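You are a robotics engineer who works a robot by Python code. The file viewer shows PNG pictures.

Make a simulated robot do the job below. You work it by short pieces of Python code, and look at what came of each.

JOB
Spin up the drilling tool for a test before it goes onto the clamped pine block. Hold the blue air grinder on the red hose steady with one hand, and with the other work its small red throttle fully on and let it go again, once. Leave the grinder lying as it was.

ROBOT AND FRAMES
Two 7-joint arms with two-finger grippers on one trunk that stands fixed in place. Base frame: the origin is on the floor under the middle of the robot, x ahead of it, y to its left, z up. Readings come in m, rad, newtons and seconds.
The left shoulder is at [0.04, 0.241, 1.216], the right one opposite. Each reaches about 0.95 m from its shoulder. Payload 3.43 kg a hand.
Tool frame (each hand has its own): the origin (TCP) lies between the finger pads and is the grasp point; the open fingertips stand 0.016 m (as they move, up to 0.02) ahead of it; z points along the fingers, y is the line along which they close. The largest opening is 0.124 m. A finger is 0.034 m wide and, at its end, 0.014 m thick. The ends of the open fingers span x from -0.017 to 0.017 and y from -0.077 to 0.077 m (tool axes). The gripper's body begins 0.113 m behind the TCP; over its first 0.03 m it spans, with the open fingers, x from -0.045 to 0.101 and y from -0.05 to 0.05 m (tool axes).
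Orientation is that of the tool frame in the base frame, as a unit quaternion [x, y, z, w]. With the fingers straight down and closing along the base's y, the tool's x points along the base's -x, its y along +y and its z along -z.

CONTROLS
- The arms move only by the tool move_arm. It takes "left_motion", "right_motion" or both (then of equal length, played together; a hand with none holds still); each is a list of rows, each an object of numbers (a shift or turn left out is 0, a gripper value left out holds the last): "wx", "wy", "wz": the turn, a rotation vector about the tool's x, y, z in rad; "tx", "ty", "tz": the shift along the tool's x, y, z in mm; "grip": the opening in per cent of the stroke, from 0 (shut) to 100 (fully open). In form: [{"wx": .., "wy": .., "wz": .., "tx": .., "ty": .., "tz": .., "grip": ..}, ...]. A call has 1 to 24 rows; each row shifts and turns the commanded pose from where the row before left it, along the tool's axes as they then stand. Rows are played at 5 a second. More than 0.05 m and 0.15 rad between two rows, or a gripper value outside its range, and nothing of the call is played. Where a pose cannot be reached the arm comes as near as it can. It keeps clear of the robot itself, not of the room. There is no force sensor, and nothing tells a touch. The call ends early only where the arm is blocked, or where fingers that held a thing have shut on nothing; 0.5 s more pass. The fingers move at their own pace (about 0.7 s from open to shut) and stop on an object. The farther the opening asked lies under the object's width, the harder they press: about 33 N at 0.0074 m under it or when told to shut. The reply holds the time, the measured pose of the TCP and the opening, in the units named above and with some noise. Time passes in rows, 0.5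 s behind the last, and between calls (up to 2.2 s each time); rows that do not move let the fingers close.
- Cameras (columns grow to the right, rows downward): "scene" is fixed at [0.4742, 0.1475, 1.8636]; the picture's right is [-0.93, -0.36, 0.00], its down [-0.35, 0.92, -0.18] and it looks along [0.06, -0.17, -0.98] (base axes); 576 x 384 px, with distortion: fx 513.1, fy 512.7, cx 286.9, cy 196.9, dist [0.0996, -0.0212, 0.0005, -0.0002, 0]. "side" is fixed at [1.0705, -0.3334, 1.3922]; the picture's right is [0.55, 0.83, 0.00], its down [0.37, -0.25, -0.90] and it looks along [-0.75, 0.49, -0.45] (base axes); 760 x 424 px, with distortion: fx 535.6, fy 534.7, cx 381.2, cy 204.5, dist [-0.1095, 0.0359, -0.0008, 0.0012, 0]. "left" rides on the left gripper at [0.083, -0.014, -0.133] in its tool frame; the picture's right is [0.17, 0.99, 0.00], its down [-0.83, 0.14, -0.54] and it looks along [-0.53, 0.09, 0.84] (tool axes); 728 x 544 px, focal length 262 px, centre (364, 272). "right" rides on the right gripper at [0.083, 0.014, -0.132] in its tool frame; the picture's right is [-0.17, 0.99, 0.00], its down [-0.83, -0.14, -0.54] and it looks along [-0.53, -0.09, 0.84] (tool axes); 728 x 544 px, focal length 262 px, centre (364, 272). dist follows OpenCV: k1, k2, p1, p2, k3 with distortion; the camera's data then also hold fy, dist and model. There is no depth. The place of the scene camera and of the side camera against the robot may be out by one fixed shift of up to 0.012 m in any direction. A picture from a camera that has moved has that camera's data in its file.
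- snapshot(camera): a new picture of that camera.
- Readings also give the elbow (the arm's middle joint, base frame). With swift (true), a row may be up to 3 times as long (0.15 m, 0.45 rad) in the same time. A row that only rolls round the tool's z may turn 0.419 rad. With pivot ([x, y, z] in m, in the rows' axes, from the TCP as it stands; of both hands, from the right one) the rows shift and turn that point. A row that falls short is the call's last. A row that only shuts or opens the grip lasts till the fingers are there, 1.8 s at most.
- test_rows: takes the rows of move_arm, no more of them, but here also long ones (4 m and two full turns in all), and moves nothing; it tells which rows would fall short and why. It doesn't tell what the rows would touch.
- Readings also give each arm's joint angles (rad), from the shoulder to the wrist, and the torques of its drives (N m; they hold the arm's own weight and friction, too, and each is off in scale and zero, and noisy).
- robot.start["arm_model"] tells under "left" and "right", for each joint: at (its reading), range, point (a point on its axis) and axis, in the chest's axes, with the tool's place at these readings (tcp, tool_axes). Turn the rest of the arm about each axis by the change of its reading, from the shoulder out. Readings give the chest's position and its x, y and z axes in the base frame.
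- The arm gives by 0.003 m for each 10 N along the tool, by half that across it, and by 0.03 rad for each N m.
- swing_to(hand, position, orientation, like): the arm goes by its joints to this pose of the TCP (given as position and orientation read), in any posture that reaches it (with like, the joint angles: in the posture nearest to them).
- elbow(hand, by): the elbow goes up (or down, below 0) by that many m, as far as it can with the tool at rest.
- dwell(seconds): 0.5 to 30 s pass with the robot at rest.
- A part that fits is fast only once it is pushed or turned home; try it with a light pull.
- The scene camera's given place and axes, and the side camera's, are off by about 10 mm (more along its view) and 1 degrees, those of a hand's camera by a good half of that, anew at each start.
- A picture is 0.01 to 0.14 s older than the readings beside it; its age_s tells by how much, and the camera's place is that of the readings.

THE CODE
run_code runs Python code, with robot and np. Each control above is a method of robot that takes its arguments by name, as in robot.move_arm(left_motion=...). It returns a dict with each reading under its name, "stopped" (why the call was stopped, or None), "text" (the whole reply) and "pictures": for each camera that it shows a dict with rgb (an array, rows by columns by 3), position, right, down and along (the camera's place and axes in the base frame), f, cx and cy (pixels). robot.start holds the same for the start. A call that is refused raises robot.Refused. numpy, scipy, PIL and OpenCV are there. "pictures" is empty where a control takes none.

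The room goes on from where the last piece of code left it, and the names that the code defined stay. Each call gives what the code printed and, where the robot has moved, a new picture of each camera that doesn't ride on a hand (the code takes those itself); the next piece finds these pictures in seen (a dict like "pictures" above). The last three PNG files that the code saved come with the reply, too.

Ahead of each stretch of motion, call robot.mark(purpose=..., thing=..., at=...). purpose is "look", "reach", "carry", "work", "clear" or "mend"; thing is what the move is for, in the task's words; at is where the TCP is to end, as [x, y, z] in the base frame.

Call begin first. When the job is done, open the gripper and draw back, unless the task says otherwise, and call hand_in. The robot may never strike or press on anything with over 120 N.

Request:
begin()

```text
The code runs in /workdir/runs/start0.
clock: 0.0
left_position: [0.3022, 0.1586, 1.231]
left_orientation: [-0.052, 0.999, -0.001, 0.001]
left_opening: 0.1242
left_joint angles: [1.99, 0.733, -1.148, 2.183, -1.831, 2.463, -2.349]
left_joint torques: [14.93, -1.4, 6.93, -3.5, -0.09, 0.02, 0.12]
left_elbow: [0.2999, 0.4629, 1.3484]
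right_position: [0.3266, -0.0937, 1.1813]
right_orientation: [-0.048, 0.999, 0.001, 0.0]
right_opening: 0.1236
right_joint angles: [1.984, 0.592, -1.332, 2.162, -1.772, 2.169, -2.335]
right_joint torques: [13.31, -0.58, 7.78, -4.67, -0.01, -0.08, -0.1]
right_elbow: [0.3315, -0.4216, 1.3539]
chest position: [0.0001, 0.0006, 1.2148]
chest axes: [[1.0, 0.0, 0.0], [0.0, 1.0, 0.0], [0.0, 0.0, 1.0]]
at 0 s; pictures: scene, side
```

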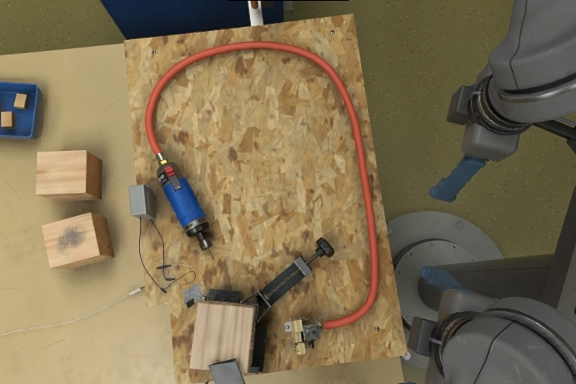

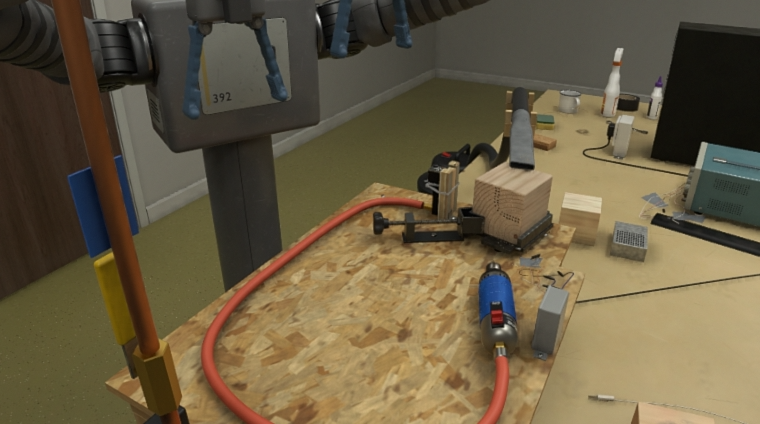

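```python
from PIL import Image
import cv2
print(robot.start.keys())
P=robot.start['pictures']
for k,v in P.items(): print(k,{a:b for a,b in v.items() if a!='rgb'})
def crop(img,box,s,name):
    im=Image.fromarray(img).crop(box); im=im.resize((im.width*s,im.height*s),Image.BICUBIC); im.save(name)
crop(P['scene']['rgb'],(120,130,250,270),7,'a.png')
crop(P['side']['rgb'],(440,240,590,390),7,'b.png')
L=robot.snapshot(camera='left'); R=robot.snapshot(camera='right')
print(L['text'])
Image.fromarray(np.hstack([L['pictures']['left']['rgb'],R['pictures']['right']['rgb']])).save('c.png')
print(robot.start['arm_model'])
```

```text
dict_keys(['stopped', 'text', 'clock', 'left_position', 'left_orientation', 'left_opening', 'left_joint angles', 'left_joint torques', 'left_elbow', 'right_position', 'right_orientation', 'right_opening', 'right_joint angles', 'right_joint torques', 'right_elbow', 'chest position', 'chest axes', 'pictures', 'arm_model'])
scene {'position': array([0.4742, 0.1475, 1.8636]), 'right': array([-0.9338, -0.3577,  0.    ]), 'down': array([-0.3518,  0.9186, -0.1799]), 'along': array([ 0.0644, -0.168 , -0.9837]), 'f': 513.1, 'cx': 286.9, 'cy': 196.9, 'fy': 512.7, 'dist': array([ 0.0996, -0.0212,  0.0005, -0.0002,  0.    ]), 'model': 'radial', 'age_s': 0.108}
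right {'position': array([ 0.2422, -0.0887,  1.3125]), 'right': array([6.900e-02, 9.976e-01, 8.000e-04]), 'down': array([ 0.8402, -0.0585,  0.5391]), 'along': array([ 0.5378, -0.0365, -0.8422]), 'f': 261.8, 'cx': 364.0, 'cy': 272.0, 'age_s': 0.11}
left {'position': array([0.2201, 0.1349, 1.3642]), 'right': array([-0.2683,  0.9633, -0.0011]), 'down': array([0.8107, 0.2265, 0.5398]), 'along': array([ 0.5203,  0.144 , -0.8417]), 'f': 261.8, 'cx': 364.0, 'cy': 272.0, 'age_s': 0.096}
side {'position': array([ 1.0705, -0.3334,  1.3922]), 'right': array([0.552 , 0.8339, 0.    ]), 'down': array([ 0.3711, -0.2456, -0.8955]), 'along': array([-0.7468,  0.4943, -0.445 ]), 'f': 535.6, 'cx': 381.2, 'cy': 204.5, 'fy': 534.7, 'dist': array([-0.1095,  0.0359, -0.0008,  0.0012,  0.    ]), 'model': 'radial', 'age_s': 0.104}
taken
{'left': {'at': [1.98968, 0.73234, -1.1493, 2.18358, -1.83068, 2.46283, -2.34886], 'range': [[-1.15192, 2.96706], [-0.40143, 2.56563], [-2.56563, 2.56563], [0.03491, 2.51327], [-2.86234, 2.86234], [-2.86234, 2.86234], [-3.00197, 3.00197]], 'point': [[0.04, 0.1683, 0.0], [0.04, 0.2412, 0.0], [0.1146, 0.3147, 0.0332], [0.301, 0.465, 0.1302], [0.3178, 0.3698, 0.1848], [0.3018, 0.1572, 0.2605], [0.3019, 0.1572, 0.2055]], 'axis': [[0.0, -1.0, 0.0], [-0.4068, 0.0, 0.9135], [-0.6793, -0.6687, -0.3025], [0.6211, -0.3042, -0.7222], [0.0709, 0.9396, -0.3349], [0.5504, 0.6689, 0.4997], [-0.001, 0.0016, 1.0]], 'slides': [False, False, False, False, False, False, False], 'tcp': [0.3021, 0.1569, 0.0155], 'tool_axes': [[-0.9947, -0.103, -0.0009], [-0.1029, 0.9947, -0.0017], [0.001, -0.0016, -1.0]]}, 'right': {'at': [1.98514, 0.59132, -1.33186, 2.16246, -1.77238, 2.17014, -2.33438], 'range': [[-1.15192, 2.96706], [-0.40143, 2.56563], [-2.56563, 2.56563], [0.03491, 2.51327], [-2.86234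, 2.86234], [-2.86234, 2.86234], [-3.00197, 3.00197]], 'point': [[0.04, -0.1684, 0.0], [0.04, -0.2413, 0.0], [0.1235, -0.3025, 0.0367], [0.3309, -0.4202, 0.136], [0.3478, -0.3162, 0.1708], [0.3271, -0.0944, 0.2103], [0.3271, -0.0943, 0.1553]], 'axis': [[0.0, -1.0, 0.0], [0.4026, 0.0, -0.9154], [0.76, -0.5574, 0.3343], [-0.512, -0.1965, 0.8362], [-0.0915, 0.9804, 0.1744], [-0.6817, 0.5353, -0.4988], [-0.0008, 0.0016, -1.0]], 'slides': [False, False, False, False, False, False, False], 'tcp': [0.3269, -0.094, -0.0347], 'tool_axes': [[-0.9952, -0.0982, 0.0006], [-0.0982, 0.9952, 0.0017], [-0.0008, 0.0016, -1.0]]}}
at 0 s; pictures: a.png, b.png, c.png
```

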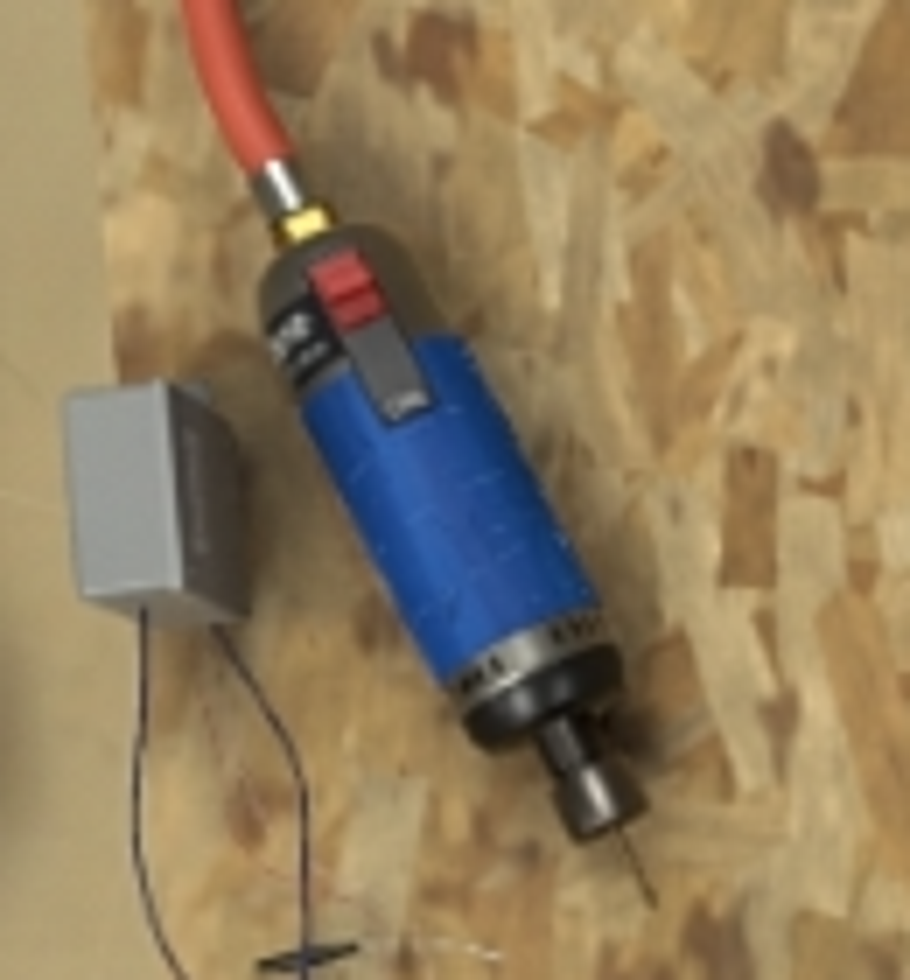

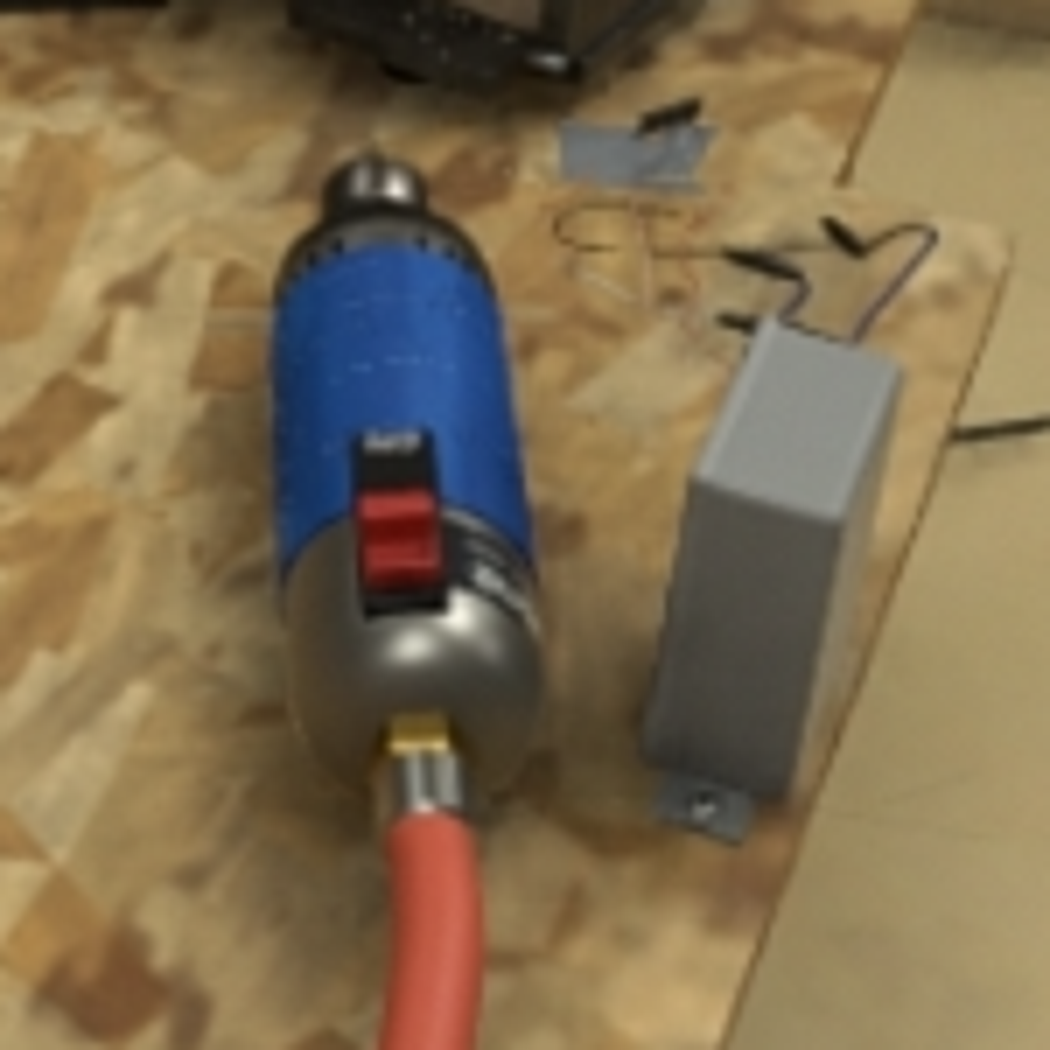

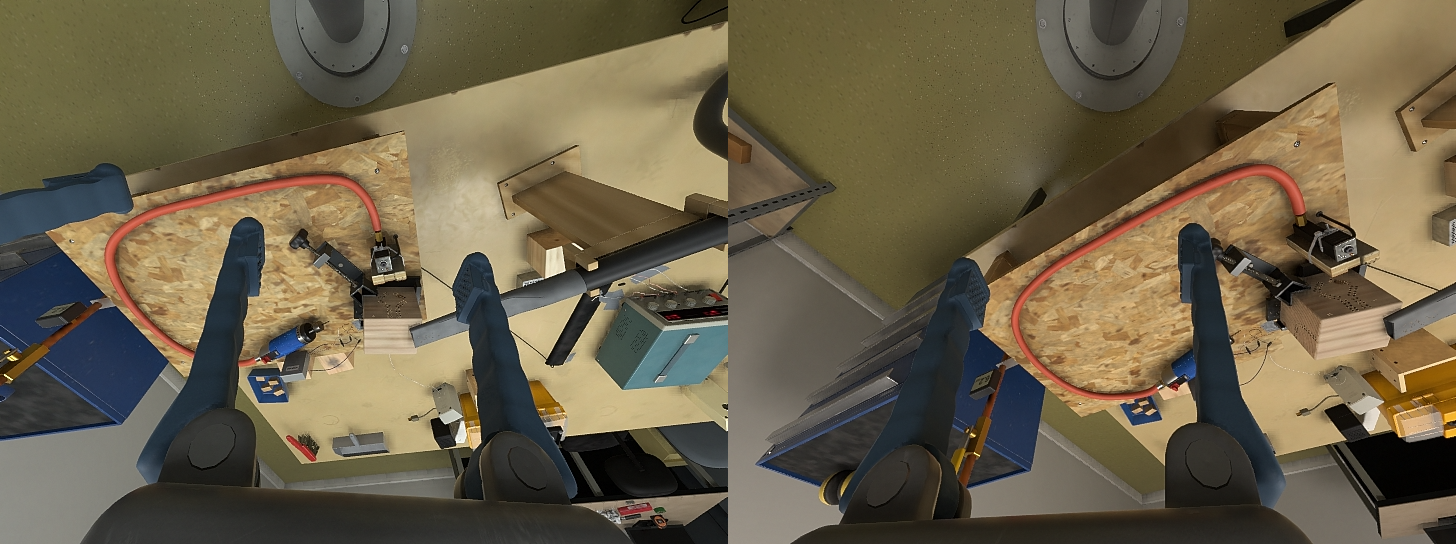

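```python
def ray(c,u,v):
    K=np.array([[c['f'],0,c['cx']],[0,c.get('fy',c['f']),c['cy']],[0,0,1]])
    if 'dist' in c and c['dist'] is not None:
        x,y=cv2.undistortPoints(np.array([[[u,v]]],float),K,np.array(c['dist'],float))[0,0]
    else: x,y=(u-c['cx'])/c['f'],(v-c['cy'])/c['f']
    d=c['right']*x+c['down']*y+c['along']; return np.array(c['position']),d/np.linalg.norm(d)
def proj(c,p):
    q=np.array(p)-c['position']; v=np.array([q@c['right'],q@c['down'],q@c['along']])
    K=np.array([[c['f'],0,c['cx']],[0,c.get('fy',c['f']),c['cy']],[0,0,1]])
    d=np.array(c['dist'],float) if 'dist' in c and c['dist'] is not None else np.zeros(5)
    return cv2.projectPoints(v[None],np.zeros(3),np.zeros(3),K,d)[0][0,0]
def tri(*rs):
    A=np.zeros((3,3));b=np.zeros(3)
    for o,d in rs:
        M=np.eye(3)-np.outer(d,d);A+=M;b+=M@o
    p=np.linalg.solve(A,b)
    return p,[float(np.linalg.norm(np.cross(p-o,d))) for o,d in rs]
def onz(r,z): o,d=r; return o+d*(z-o[2])/d[2]
np.set_printoptions(precision=4,suppress=True)
sc=lambda x,y:ray(P['scene'],120+x/7-.5,130+y/7-.5)
sd=lambda x,y:ray(P['side'],440+x/7-.5,240+y/7-.5)
pts={'slider':((345,283),(398,508)),'ON':((405,403),(392,441)),'brass':((303,222),(418,735)),'hose_end':((272,168),(428,815)),'collet':((600,800),(375,185)),
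'boxA':((70,392),(838,520)),'boxB':((162,384),(697,480)),'boxC':((180,590),(768,320)),'boxD':((85,598),(902,368))}
for k,(a,b) in pts.items(): print(k,*tri(sc(*a),sd(*b)))
crop(L['pictures']['left']['rgb'],(235,290,365,400),7,'a.png')
crop(R['pictures']['right']['rgb'],(400,300,530,430),7,'b.png')
```

```text
slider [0.7366 0.0354 1.0171] [0.006449609940672027, 0.006449609940672047]
ON [0.7143 0.0566 1.0078] [0.006692280897024556, 0.006692280897024603]
brass [0.7595 0.0213 0.9929] [0.006211768762391605, 0.006211768762391763]
hose_end [0.7726 0.011  0.9913] [0.006137827394625348, 0.006137827394625444]
collet [0.6368 0.1287 0.9915] [0.00733632550713472, 0.007336325507134846]
boxA [0.7846 0.0836 1.0239] [0.006656780062913341, 0.006656780062913486]
boxB [0.7648 0.0738 1.0237] [0.006030261971100084, 0.00603026197110002]
boxC [0.7412 0.1177 1.0237] [0.006268404039407176, 0.006268404039407336]
boxD [0.762  0.1273 1.0219] [0.006679568133086203, 0.006679568133086318]
at 0 s; pictures: a.png, b.png
```

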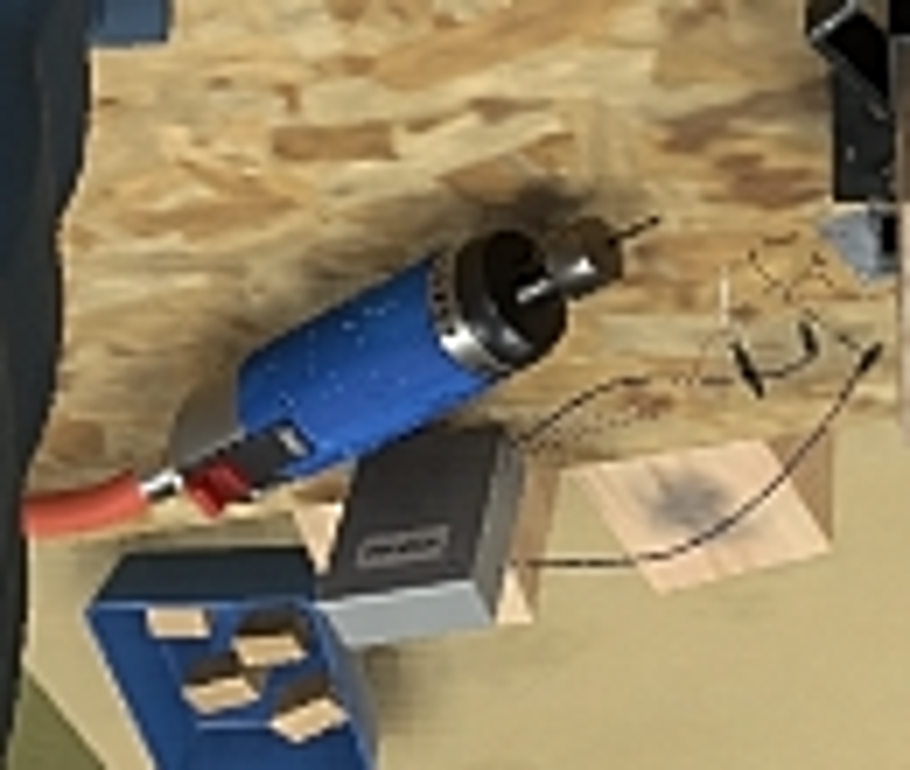

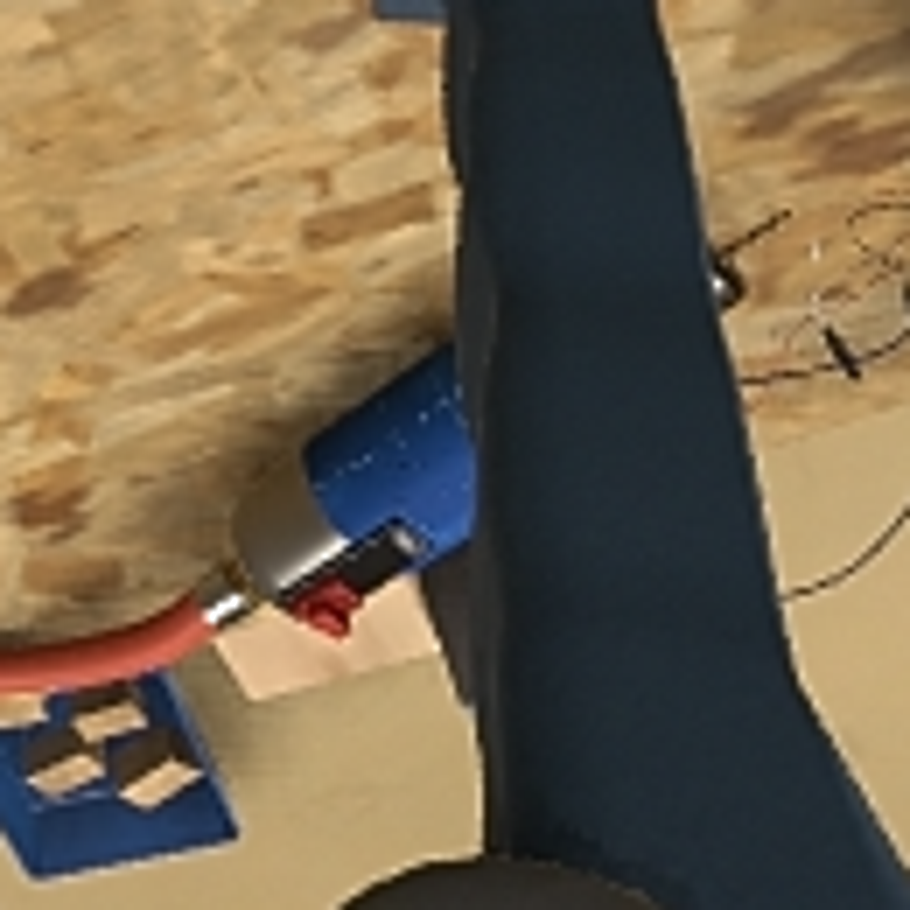

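```python
crop(P['side']['rgb'],(160,0,430,140),5,'a.png')
crop(P['scene']['rgb'],(400,60,576,384),4,'b.png')
crop(L['pictures']['left']['rgb'],(0,110,520,420),3,'c.png')
```

```text
at 0 s; pictures: a.png, b.png, c.png
```

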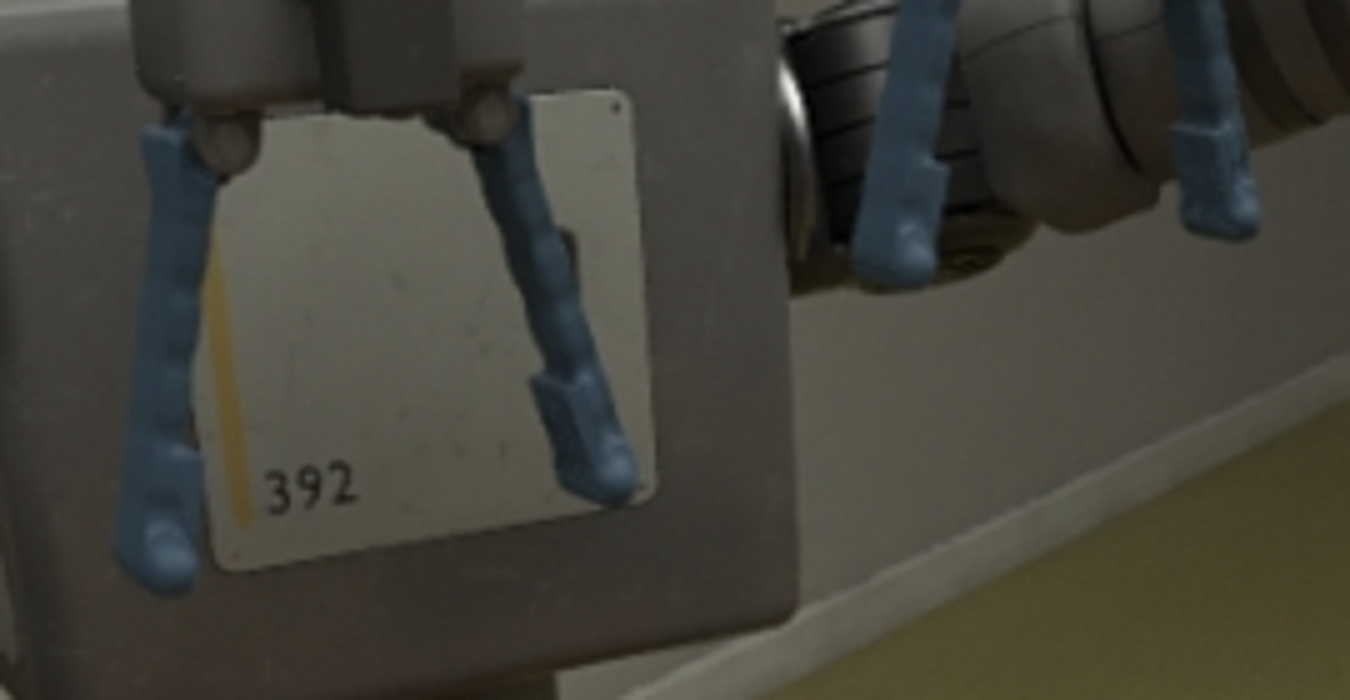

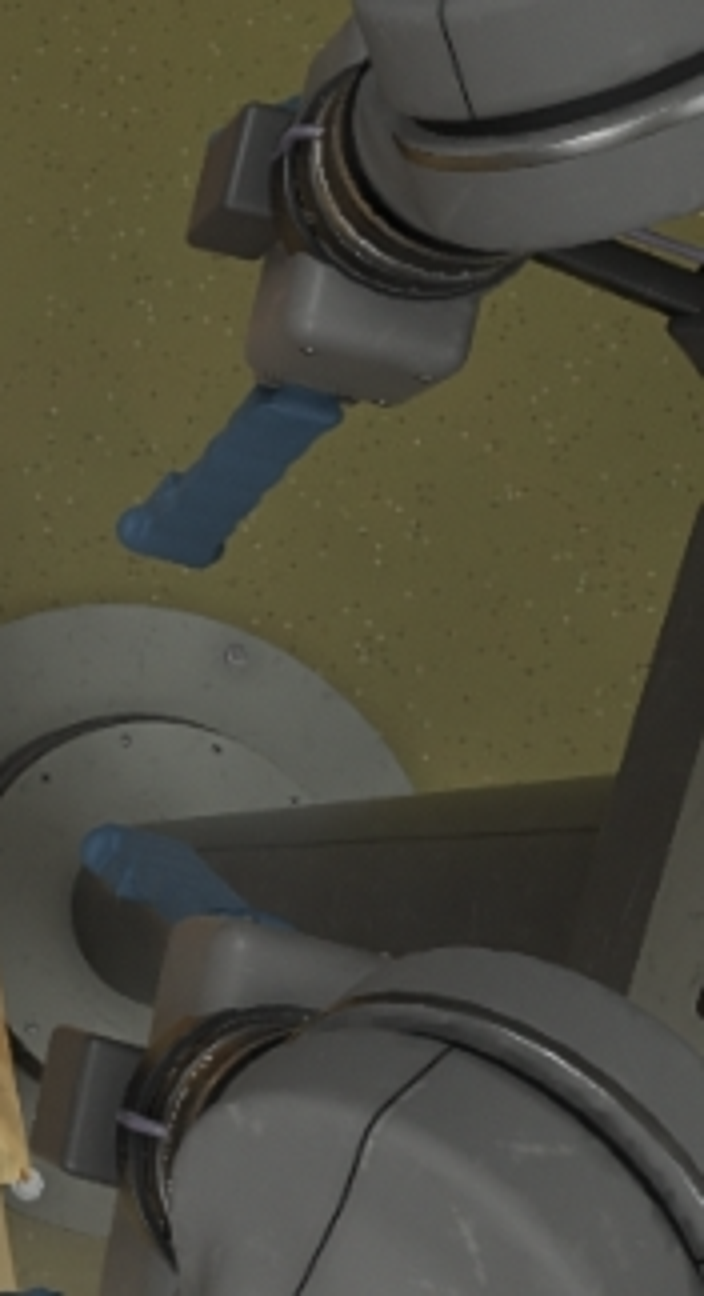

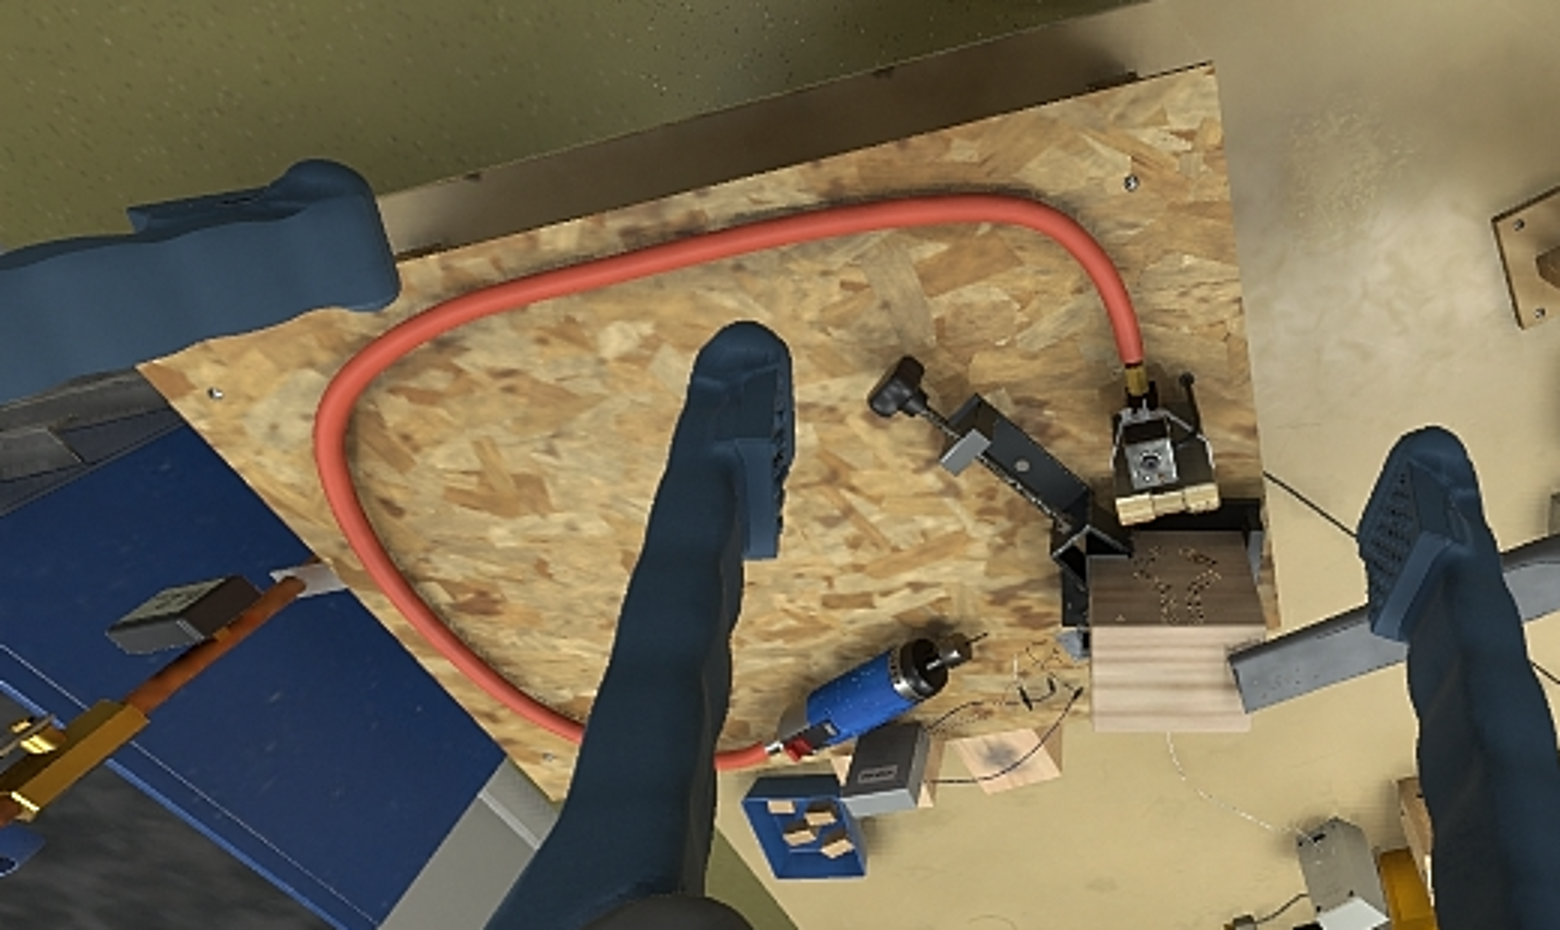

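```python
from scipy.spatial.transform import Rotation as Rot
from scipy.optimize import least_squares
def projN(c,p):
    q=np.asarray(p,float)-c['position']; X=q@c['right'];Y=q@c['down'];Z=q@c['along']
    x=X/Z;y=Y/Z
    if c.get('dist') is not None:
        k1,k2,p1,p2,k3=c['dist']; r2=x*x+y*y; k=1+k1*r2+k2*r2**2+k3*r2**3
        x,y=x*k+2*p1*x*y+p2*(r2+2*x*x), y*k+p1*(r2+2*y*y)+2*p2*x*y
    return np.stack([c['f']*x+c['cx'],c.get('fy',c['f'])*y+c['cy']],-1)
X0,Y0,RES=0.25,-0.25,0.001
def ortho(c,z):
    xs,ys=np.meshgrid(X0+np.arange(620)*RES,Y0+np.arange(600)*RES)
    uv=projN(c,np.stack([xs,ys,xs*0+z],-1)).astype(np.float32)
    return cv2.remap(c['rgb'],uv[...,0],uv[...,1],cv2.INTER_CUBIC)
C0={'scene':P['scene'],'side':P['side'],'left':L['pictures']['left'],'right':R['pictures']['right']}
O={k:ortho(c,0.966) for k,c in C0.items()}
Image.fromarray(np.vstack([np.hstack([O['scene'],O['side']]),np.hstack([O['left'],O['right']])])).save('a.png')
crop(R['pictures']['right']['rgb'],(180,60,728,520),3,'b.png')
crop(P['side']['rgb'],(0,0,760,424),2,'c.png')
```

```text
at 0 s; pictures: a.png, b.png, c.png
```

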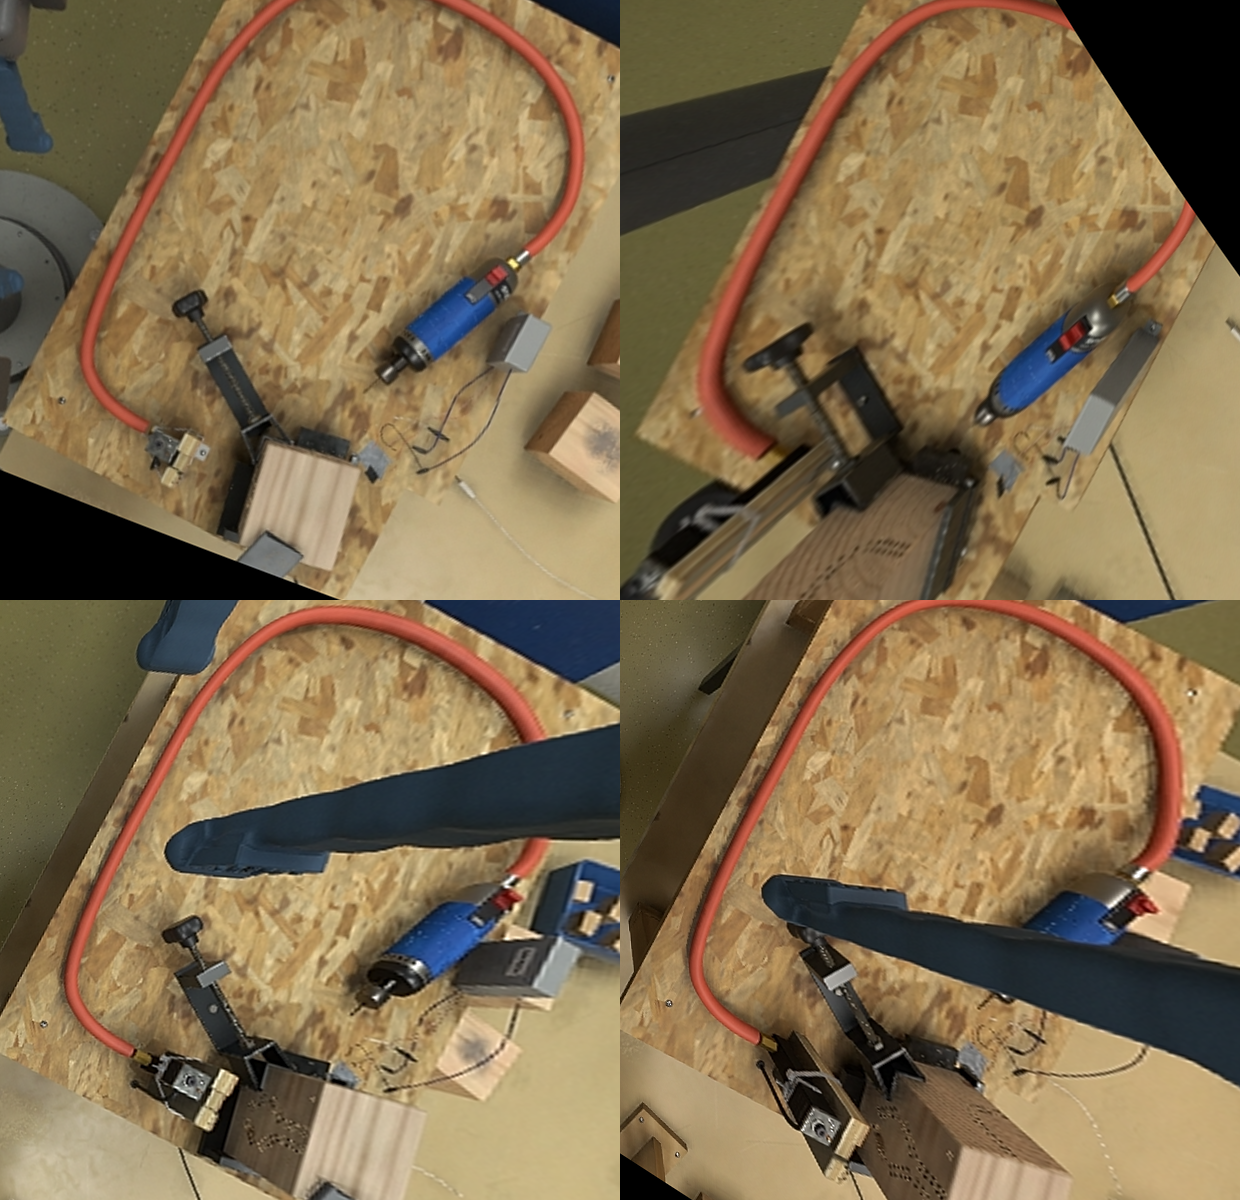

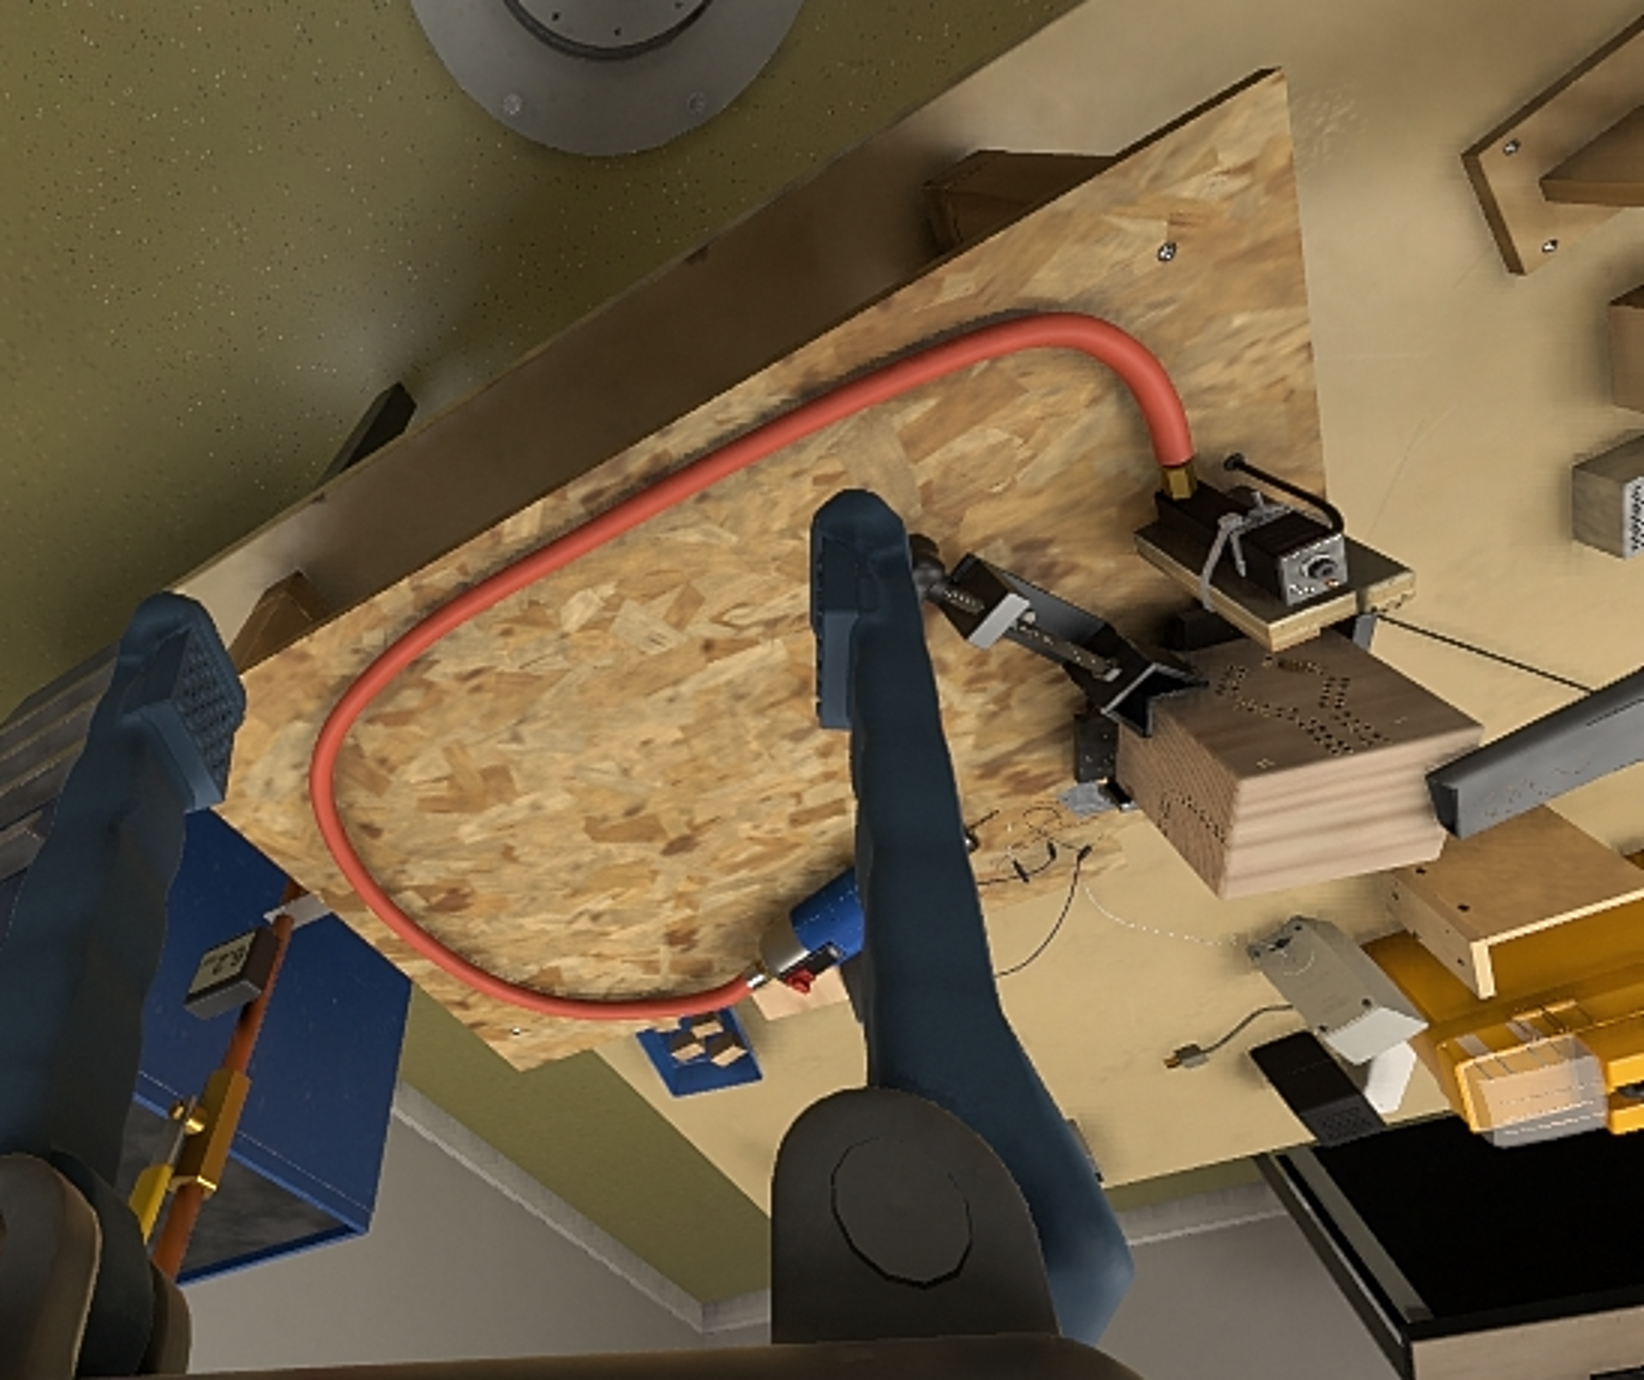

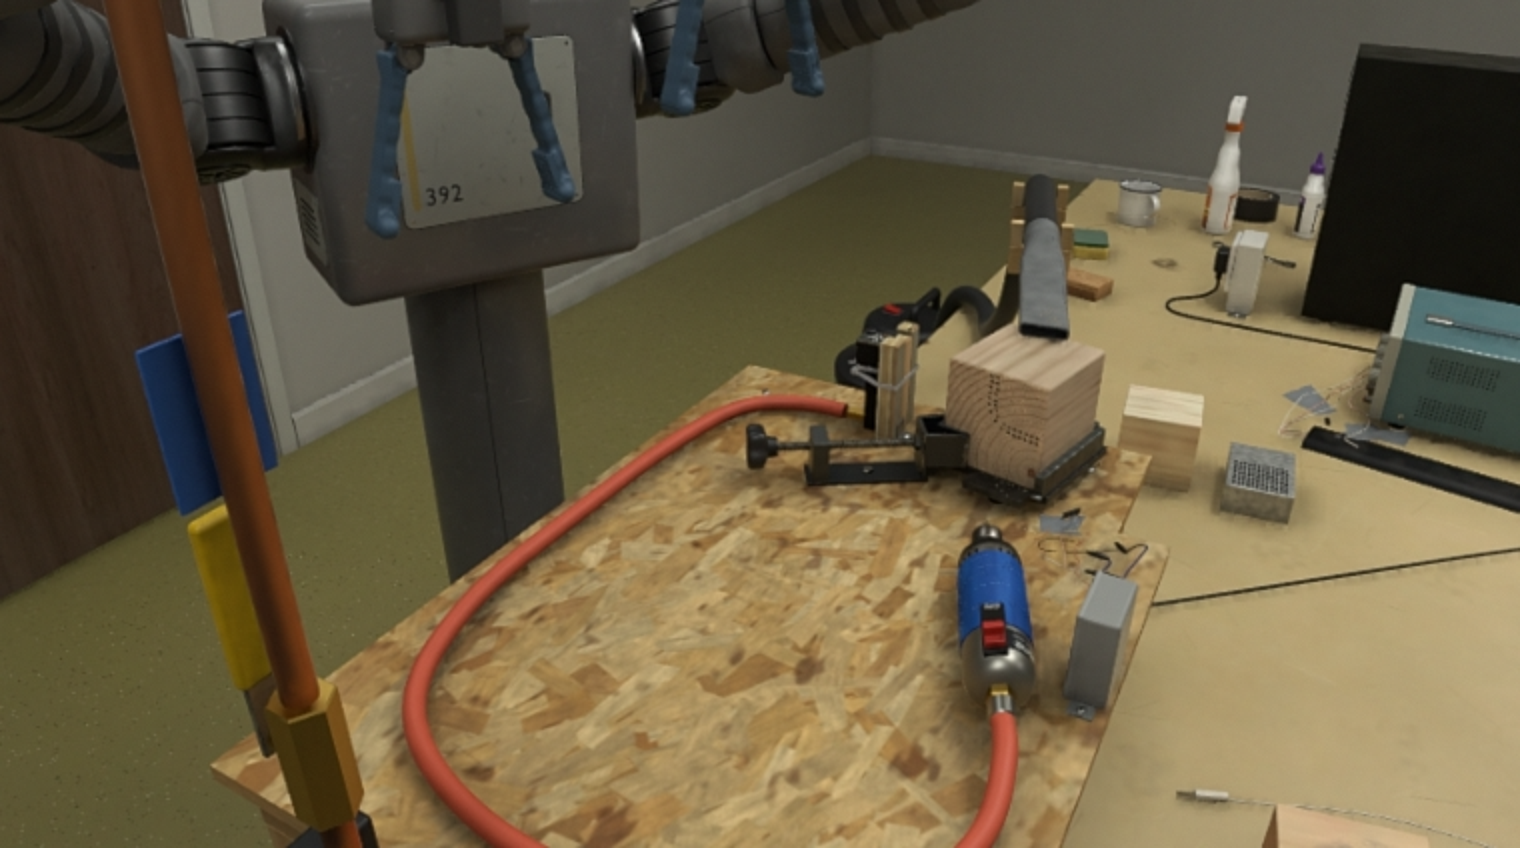

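```python
def hp(im):
    g=cv2.cvtColor(im,cv2.COLOR_RGB2GRAY).astype(np.float32)
    return cv2.GaussianBlur(g,(0,0),1.2)-cv2.GaussianBlur(g,(0,0),8)
def match(cref,c,z,S=60,W=16,step=24,th=0.7):
    A=ortho(cref,z);B=hp(ortho(c,z));hsv=cv2.cvtColor(A,cv2.COLOR_RGB2HSV);A=hp(A)
    ok=(hsv[...,0]>11)&(hsv[...,0]<27)&(hsv[...,1]>60)&(hsv[...,2]>70)
    out={}
    Bp=np.pad(B,S+W)
    for y in range(W,600-W,step):
        for x in range(W,620-W,step):
            if ok[y-W:y+W+1,x-W:x+W+1].mean()<0.995: continue
            T=A[y-W:y+W+1,x-W:x+W+1]
            if T.std()<5: continue
            if x+0.55*y>720: continue
            r=cv2.matchTemplate(Bp[y:y+2*(S+W)+1,x:x+2*(S+W)+1],T,cv2.TM_CCOEFF_NORMED)
            _,m,_,(i,j)=cv2.minMaxLoc(r)
            if m<th or i in(0,2*S) or j in (0,2*S): continue
            di=(r[j,i-1]-r[j,i+1])/(2*(r[j,i-1]-2*m+r[j,i+1]));dj=(r[j-1,i]-r[j+1,i])/(2*(r[j-1,i]-2*m+r[j+1,i]))
            out[(x,y)]=(projN(cref,[X0+x*RES,Y0+y*RES,z]),projN(c,[X0+(x+i+di-S)*RES,Y0+(y+j+dj-S)*RES,z]))
    return np.array([v[0] for v in out.values()]),np.array([v[1] for v in out.values()])
M={k:match(C0['scene'],C0[k],0.966) for k in('side','left','right')}
print({k:len(v[0]) for k,v in M.items()})
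def adj(c,e):
    Rm=np.stack([c['right'],c['down'],c['along']],1); U,_,V=np.linalg.svd(Rm);Rm=U@V
    R2=Rm@Rot.from_rotvec(e[3:]).as_matrix(); d=dict(c)
    d['position']=c['position']+Rm@e[:3]; d['right'],d['down'],d['along']=R2.T
    return d
def raysN(c,uv):
    K=np.array([[c['f'],0,c['cx']],[0,c.get('fy',c['f']),c['cy']],[0,0,1]])
    xy=cv2.undistortPoints(np.asarray(uv,float)[:,None],K,np.array(c['dist'],float) if c.get('dist') is not None else None)[:,0]
    d=xy[:,:1]*c['right']+xy[:,1:]*c['down']+c['along'];return d/np.linalg.norm(d,axis=1)[:,None]
def pose(r,h): return np.array(r[h+'_position']),Rot.from_quat(r[h+'_orientation']).as_matrix()
pL,RL=pose(robot.start,'left');pR,RR=pose(robot.start,'right')
px=lambda x,y,x0,y0,s:np.array([x0+x/s-.5,y0+y/s-.5])
# known points: centres of fingertip corner rounds
known=[('side',pR+RR@[-.010,-.0695,.009],px(170,565,160,0,5)),('side',pR+RR@[-.010,.0695,.009],px(614,480,160,0,5)),
('side',pL+RL@[-.010,-.0695,.009],px(910,265,160,0,5)),('side',pL+RL@[-.010,.0695,.009],px(1238,217,160,0,5)),
('scene',pR+RR@[-.010,.0695,.009],px(138,527,400,60,4)),('scene',pL+RL@[-.010,-.0695,.009],px(104,848,400,60,4))]
free={'hose_end':{'scene':px(272,168,120,130,7),'side':px(428,822,440,240,7),'left':px(140,493,235,290,7),'right':px(203,616,400,300,7)},
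'ON':{'scene':px(405,403,120,130,7),'side':px(392,441,440,240,7),'left':px(292,440,235,290,7),'right':px(405,541,400,300,7)},
'tip':{'scene':px(656,908,120,130,7),'left':px(660,219,235,290,7),'right':px(790,213,400,300,7)},
'boxB':{'scene':px(162,384,120,130,7),'side':px(697,480,440,240,7),'left':px(322,603,235,290,7)},
'boxC':{'scene':px(180,590,120,130,7),'side':px(768,320,440,240,7),'left':px(482,580,235,290,7)},
'blkA':{'side':px(948,360,0,0,2),'left':px(1092,626,0,110,3),'right':px(1241,778,180,60,3),'scene':np.array([255,306.])},
'blkB':{'side':px(1046,394,0,0,2),'left':px(1093,730,0,110,3),'right':px(1224,896,180,60,3),'scene':np.array([195,303.])},
}
names=['scene','side','left','right']
def res(x,show=False):
    C={k:adj(C0[k],x[6*i:6*i+6]) for i,k in enumerate(names)}; z=x[24]; r=[]
    for k,(a,b) in M.items():
        d=raysN(C['scene'],a);o=C['scene']['position'];p=o+d*((z-o[2])/d[:,2:]); e=(projN(C[k],p)-b); r.append(e.ravel()/0.6)
        if show: print(k,np.median(abs(e)))
    for k,p,uv in known:
        e=projN(C[k],p)-uv; r.append(e/1.2)
        if show: print(k,e)
    for n,ob in free.items():
        p,_=tri(*[ray(C[k],*uv) for k,uv in ob.items()])
        e=np.array([projN(C[k],p)-uv for k,uv in ob.items()]); r.append(e.ravel()/0.8)
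        if show: print(n,p,abs(e).max())
    for i,k in enumerate(names):
        s=np.array([.01,.01,.016,.014,.014,.014]) if i<2 else np.array([.004,.004,.006,.008,.008,.008])
        r.append(x[6*i:6*i+6]/s)
    return np.concatenate(r)
x0=np.zeros(25);x0[24]=.966
sol=least_squares(res,x0,loss='soft_l1',f_scale=2,x_scale=.01);res(sol.x,True);print(sol.x[:24].reshape(4,6),sol.x[24])
E={k:sol.x[6*i:6*i+6] for i,k in enumerate(names)};C={k:adj(C0[k],E[k]) for k in names};ZB=sol.x[24]
```

```text
{'side': 174, 'left': 114, 'right': 157}
side 0.12578287157364798
left 0.1218538486924956
right 0.08113660510653631
side [0.6079 0.2978]
side [-0.7096 -0.437 ]
side [0.8422 0.2845]
side [0.01   0.3509]
scene [ 0.4854 -0.1632]
scene [-0.3176  0.9659]
hose_end [0.7732 0.0282 0.963 ] 0.977106687550247
ON [0.7121 0.0766 0.9811] 0.6399397594876746
tip [0.6104 0.1705 0.9588] 0.3721468955604337
boxB [0.7645 0.0951 0.9988] 0.27239189602161673
boxC [0.7399 0.1413 0.9987] 0.9624739690847832
blkA [0.5095 0.2163 1.0406] 1.0924154353276663
blkB [0.596  0.2422 1.0382] 2.071244055918328
[[-0.001   0.0128 -0.0049 -0.017  -0.0052  0.0059]
 [ 0.0055  0.0079 -0.0065 -0.006  -0.0044 -0.0017]
 [ 0.0019  0.0001  0.0016 -0.0065  0.0025  0.0023]
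 [ 0.0123 -0.0031  0.0012 -0.001  -0.0064 -0.0037]] 0.93582725297866
at 0 s; pictures: none, as the robot has not moved
```

```python
def T3(**ob): return tri(*[ray(C[k],*uv) for k,uv in ob.items()])
print('valve top',T3(side=px(297,697,0,0,2),right=px(193,1188,180,60,3)))
print('valve bot',T3(side=px(333,818,0,0,2),right=px(232,1075,180,60,3),left=px(135,705,0,110,3)))
print('ridge',T3(scene=px(343,281,120,130,7),side=px(398,503,440,240,7),right=px(327,625,400,300,7),left=px(210,497,235,290,7)))
print('knob',T3(scene=np.array([325,246.]),side=px(756,446,0,0,2),left=px(895,385,0,110,3)))
print('nozzle',T3(side=px(1020,325,0,0,2),left=px(1232,660,0,110,3),right=px(1445,785,180,60,3)))
h=np.array([.7732,.0282,.961]);t=np.array([.6104,.1705,.961]);a=(t-h)/np.linalg.norm(t-h);ez=np.array([0,0,1.]);n=np.cross(a,ez);print(a,n)
def gview(c,z,o=h,S=5000,s0=-.02,s1=.23,l=.09):
    ss,ll=np.meshgrid(np.arange(s0,s1,1/S),np.arange(-.045,l,1/S))
    p=o+ss[...,None]*a+ll[...,None]*n;p[...,2]=z
    uv=projN(c,p).astype(np.float32);im=cv2.remap(c['rgb'],uv[...,0],uv[...,1],cv2.INTER_CUBIC)
    for s in np.arange(0,s1,.01):
        x=int((s-s0)*S);cv2.line(im,(x,0),(x,12),(255,255,255),1);cv2.putText(im,str(int(round(s*1000))),(x-10,26),0,.4,(255,255,255))
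        for q in np.arange(-.04,l,.01): cv2.circle(im,(x,int((q+.045)*S)),1,(0,255,0),-1)
    return im
Image.fromarray(np.vstack([gview(C['scene'],.961),gview(C['scene'],.987)])).save('a.png')
# fingers in hand cams
ims=[]
for k,(p,Rm) in {'left':(pL,RL),'right':(pR,RR)}.items():
    im=cv2.resize(C[k]['rgb'][180:360,190:540],None,fx=4,fy=4,interpolation=cv2.INTER_CUBIC)
    im=np.clip(im*1.6,0,255).astype(np.uint8)
    for cc,col in((C[k],(0,255,0)),(C0[k],(255,0,0))):
      for sx in(-1,1):
        for sy in(-1,1):
            q=p+Rm@[sx*.010,sy*.0695,.009];u=(projN(cc,q)+.5-[190,180])*4
            cv2.circle(im,tuple(int(v) for v in u),int(4*262*.007/((q-cc['position'])@cc['along'])),col,1)
    ims.append(im)
Image.fromarray(np.vstack(ims)).save('b.png')
```

```text
valve top (array([ 0.7239, -0.3149,  1.1071]), [0.0008857108948536779, 0.0008857108948538276])
valve bot (array([ 0.7247, -0.3152,  1.0415]), [0.00014564008908330326, 0.0017613013560180283, 0.0017438113535515013])
ridge (array([0.7349, 0.0549, 0.9909]), [0.0011003259197925842, 0.0014602453970175891, 0.0012040056720016904, 0.001987971184088848])
knob (array([0.4342, 0.0821, 0.9662]), [0.0013362487768134412, 0.0007147086956006102, 0.0011814631428184216])
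nozzle (array([0.5078, 0.2972, 1.0505]), [0.0005952210801427953, 0.0017155290051947267, 0.0013728488966099153])
[-0.7529  0.6581  0.    ] [ 0.6581  0.7529 -0.    ]
at 0 s; pictures: a.png, b.png
```

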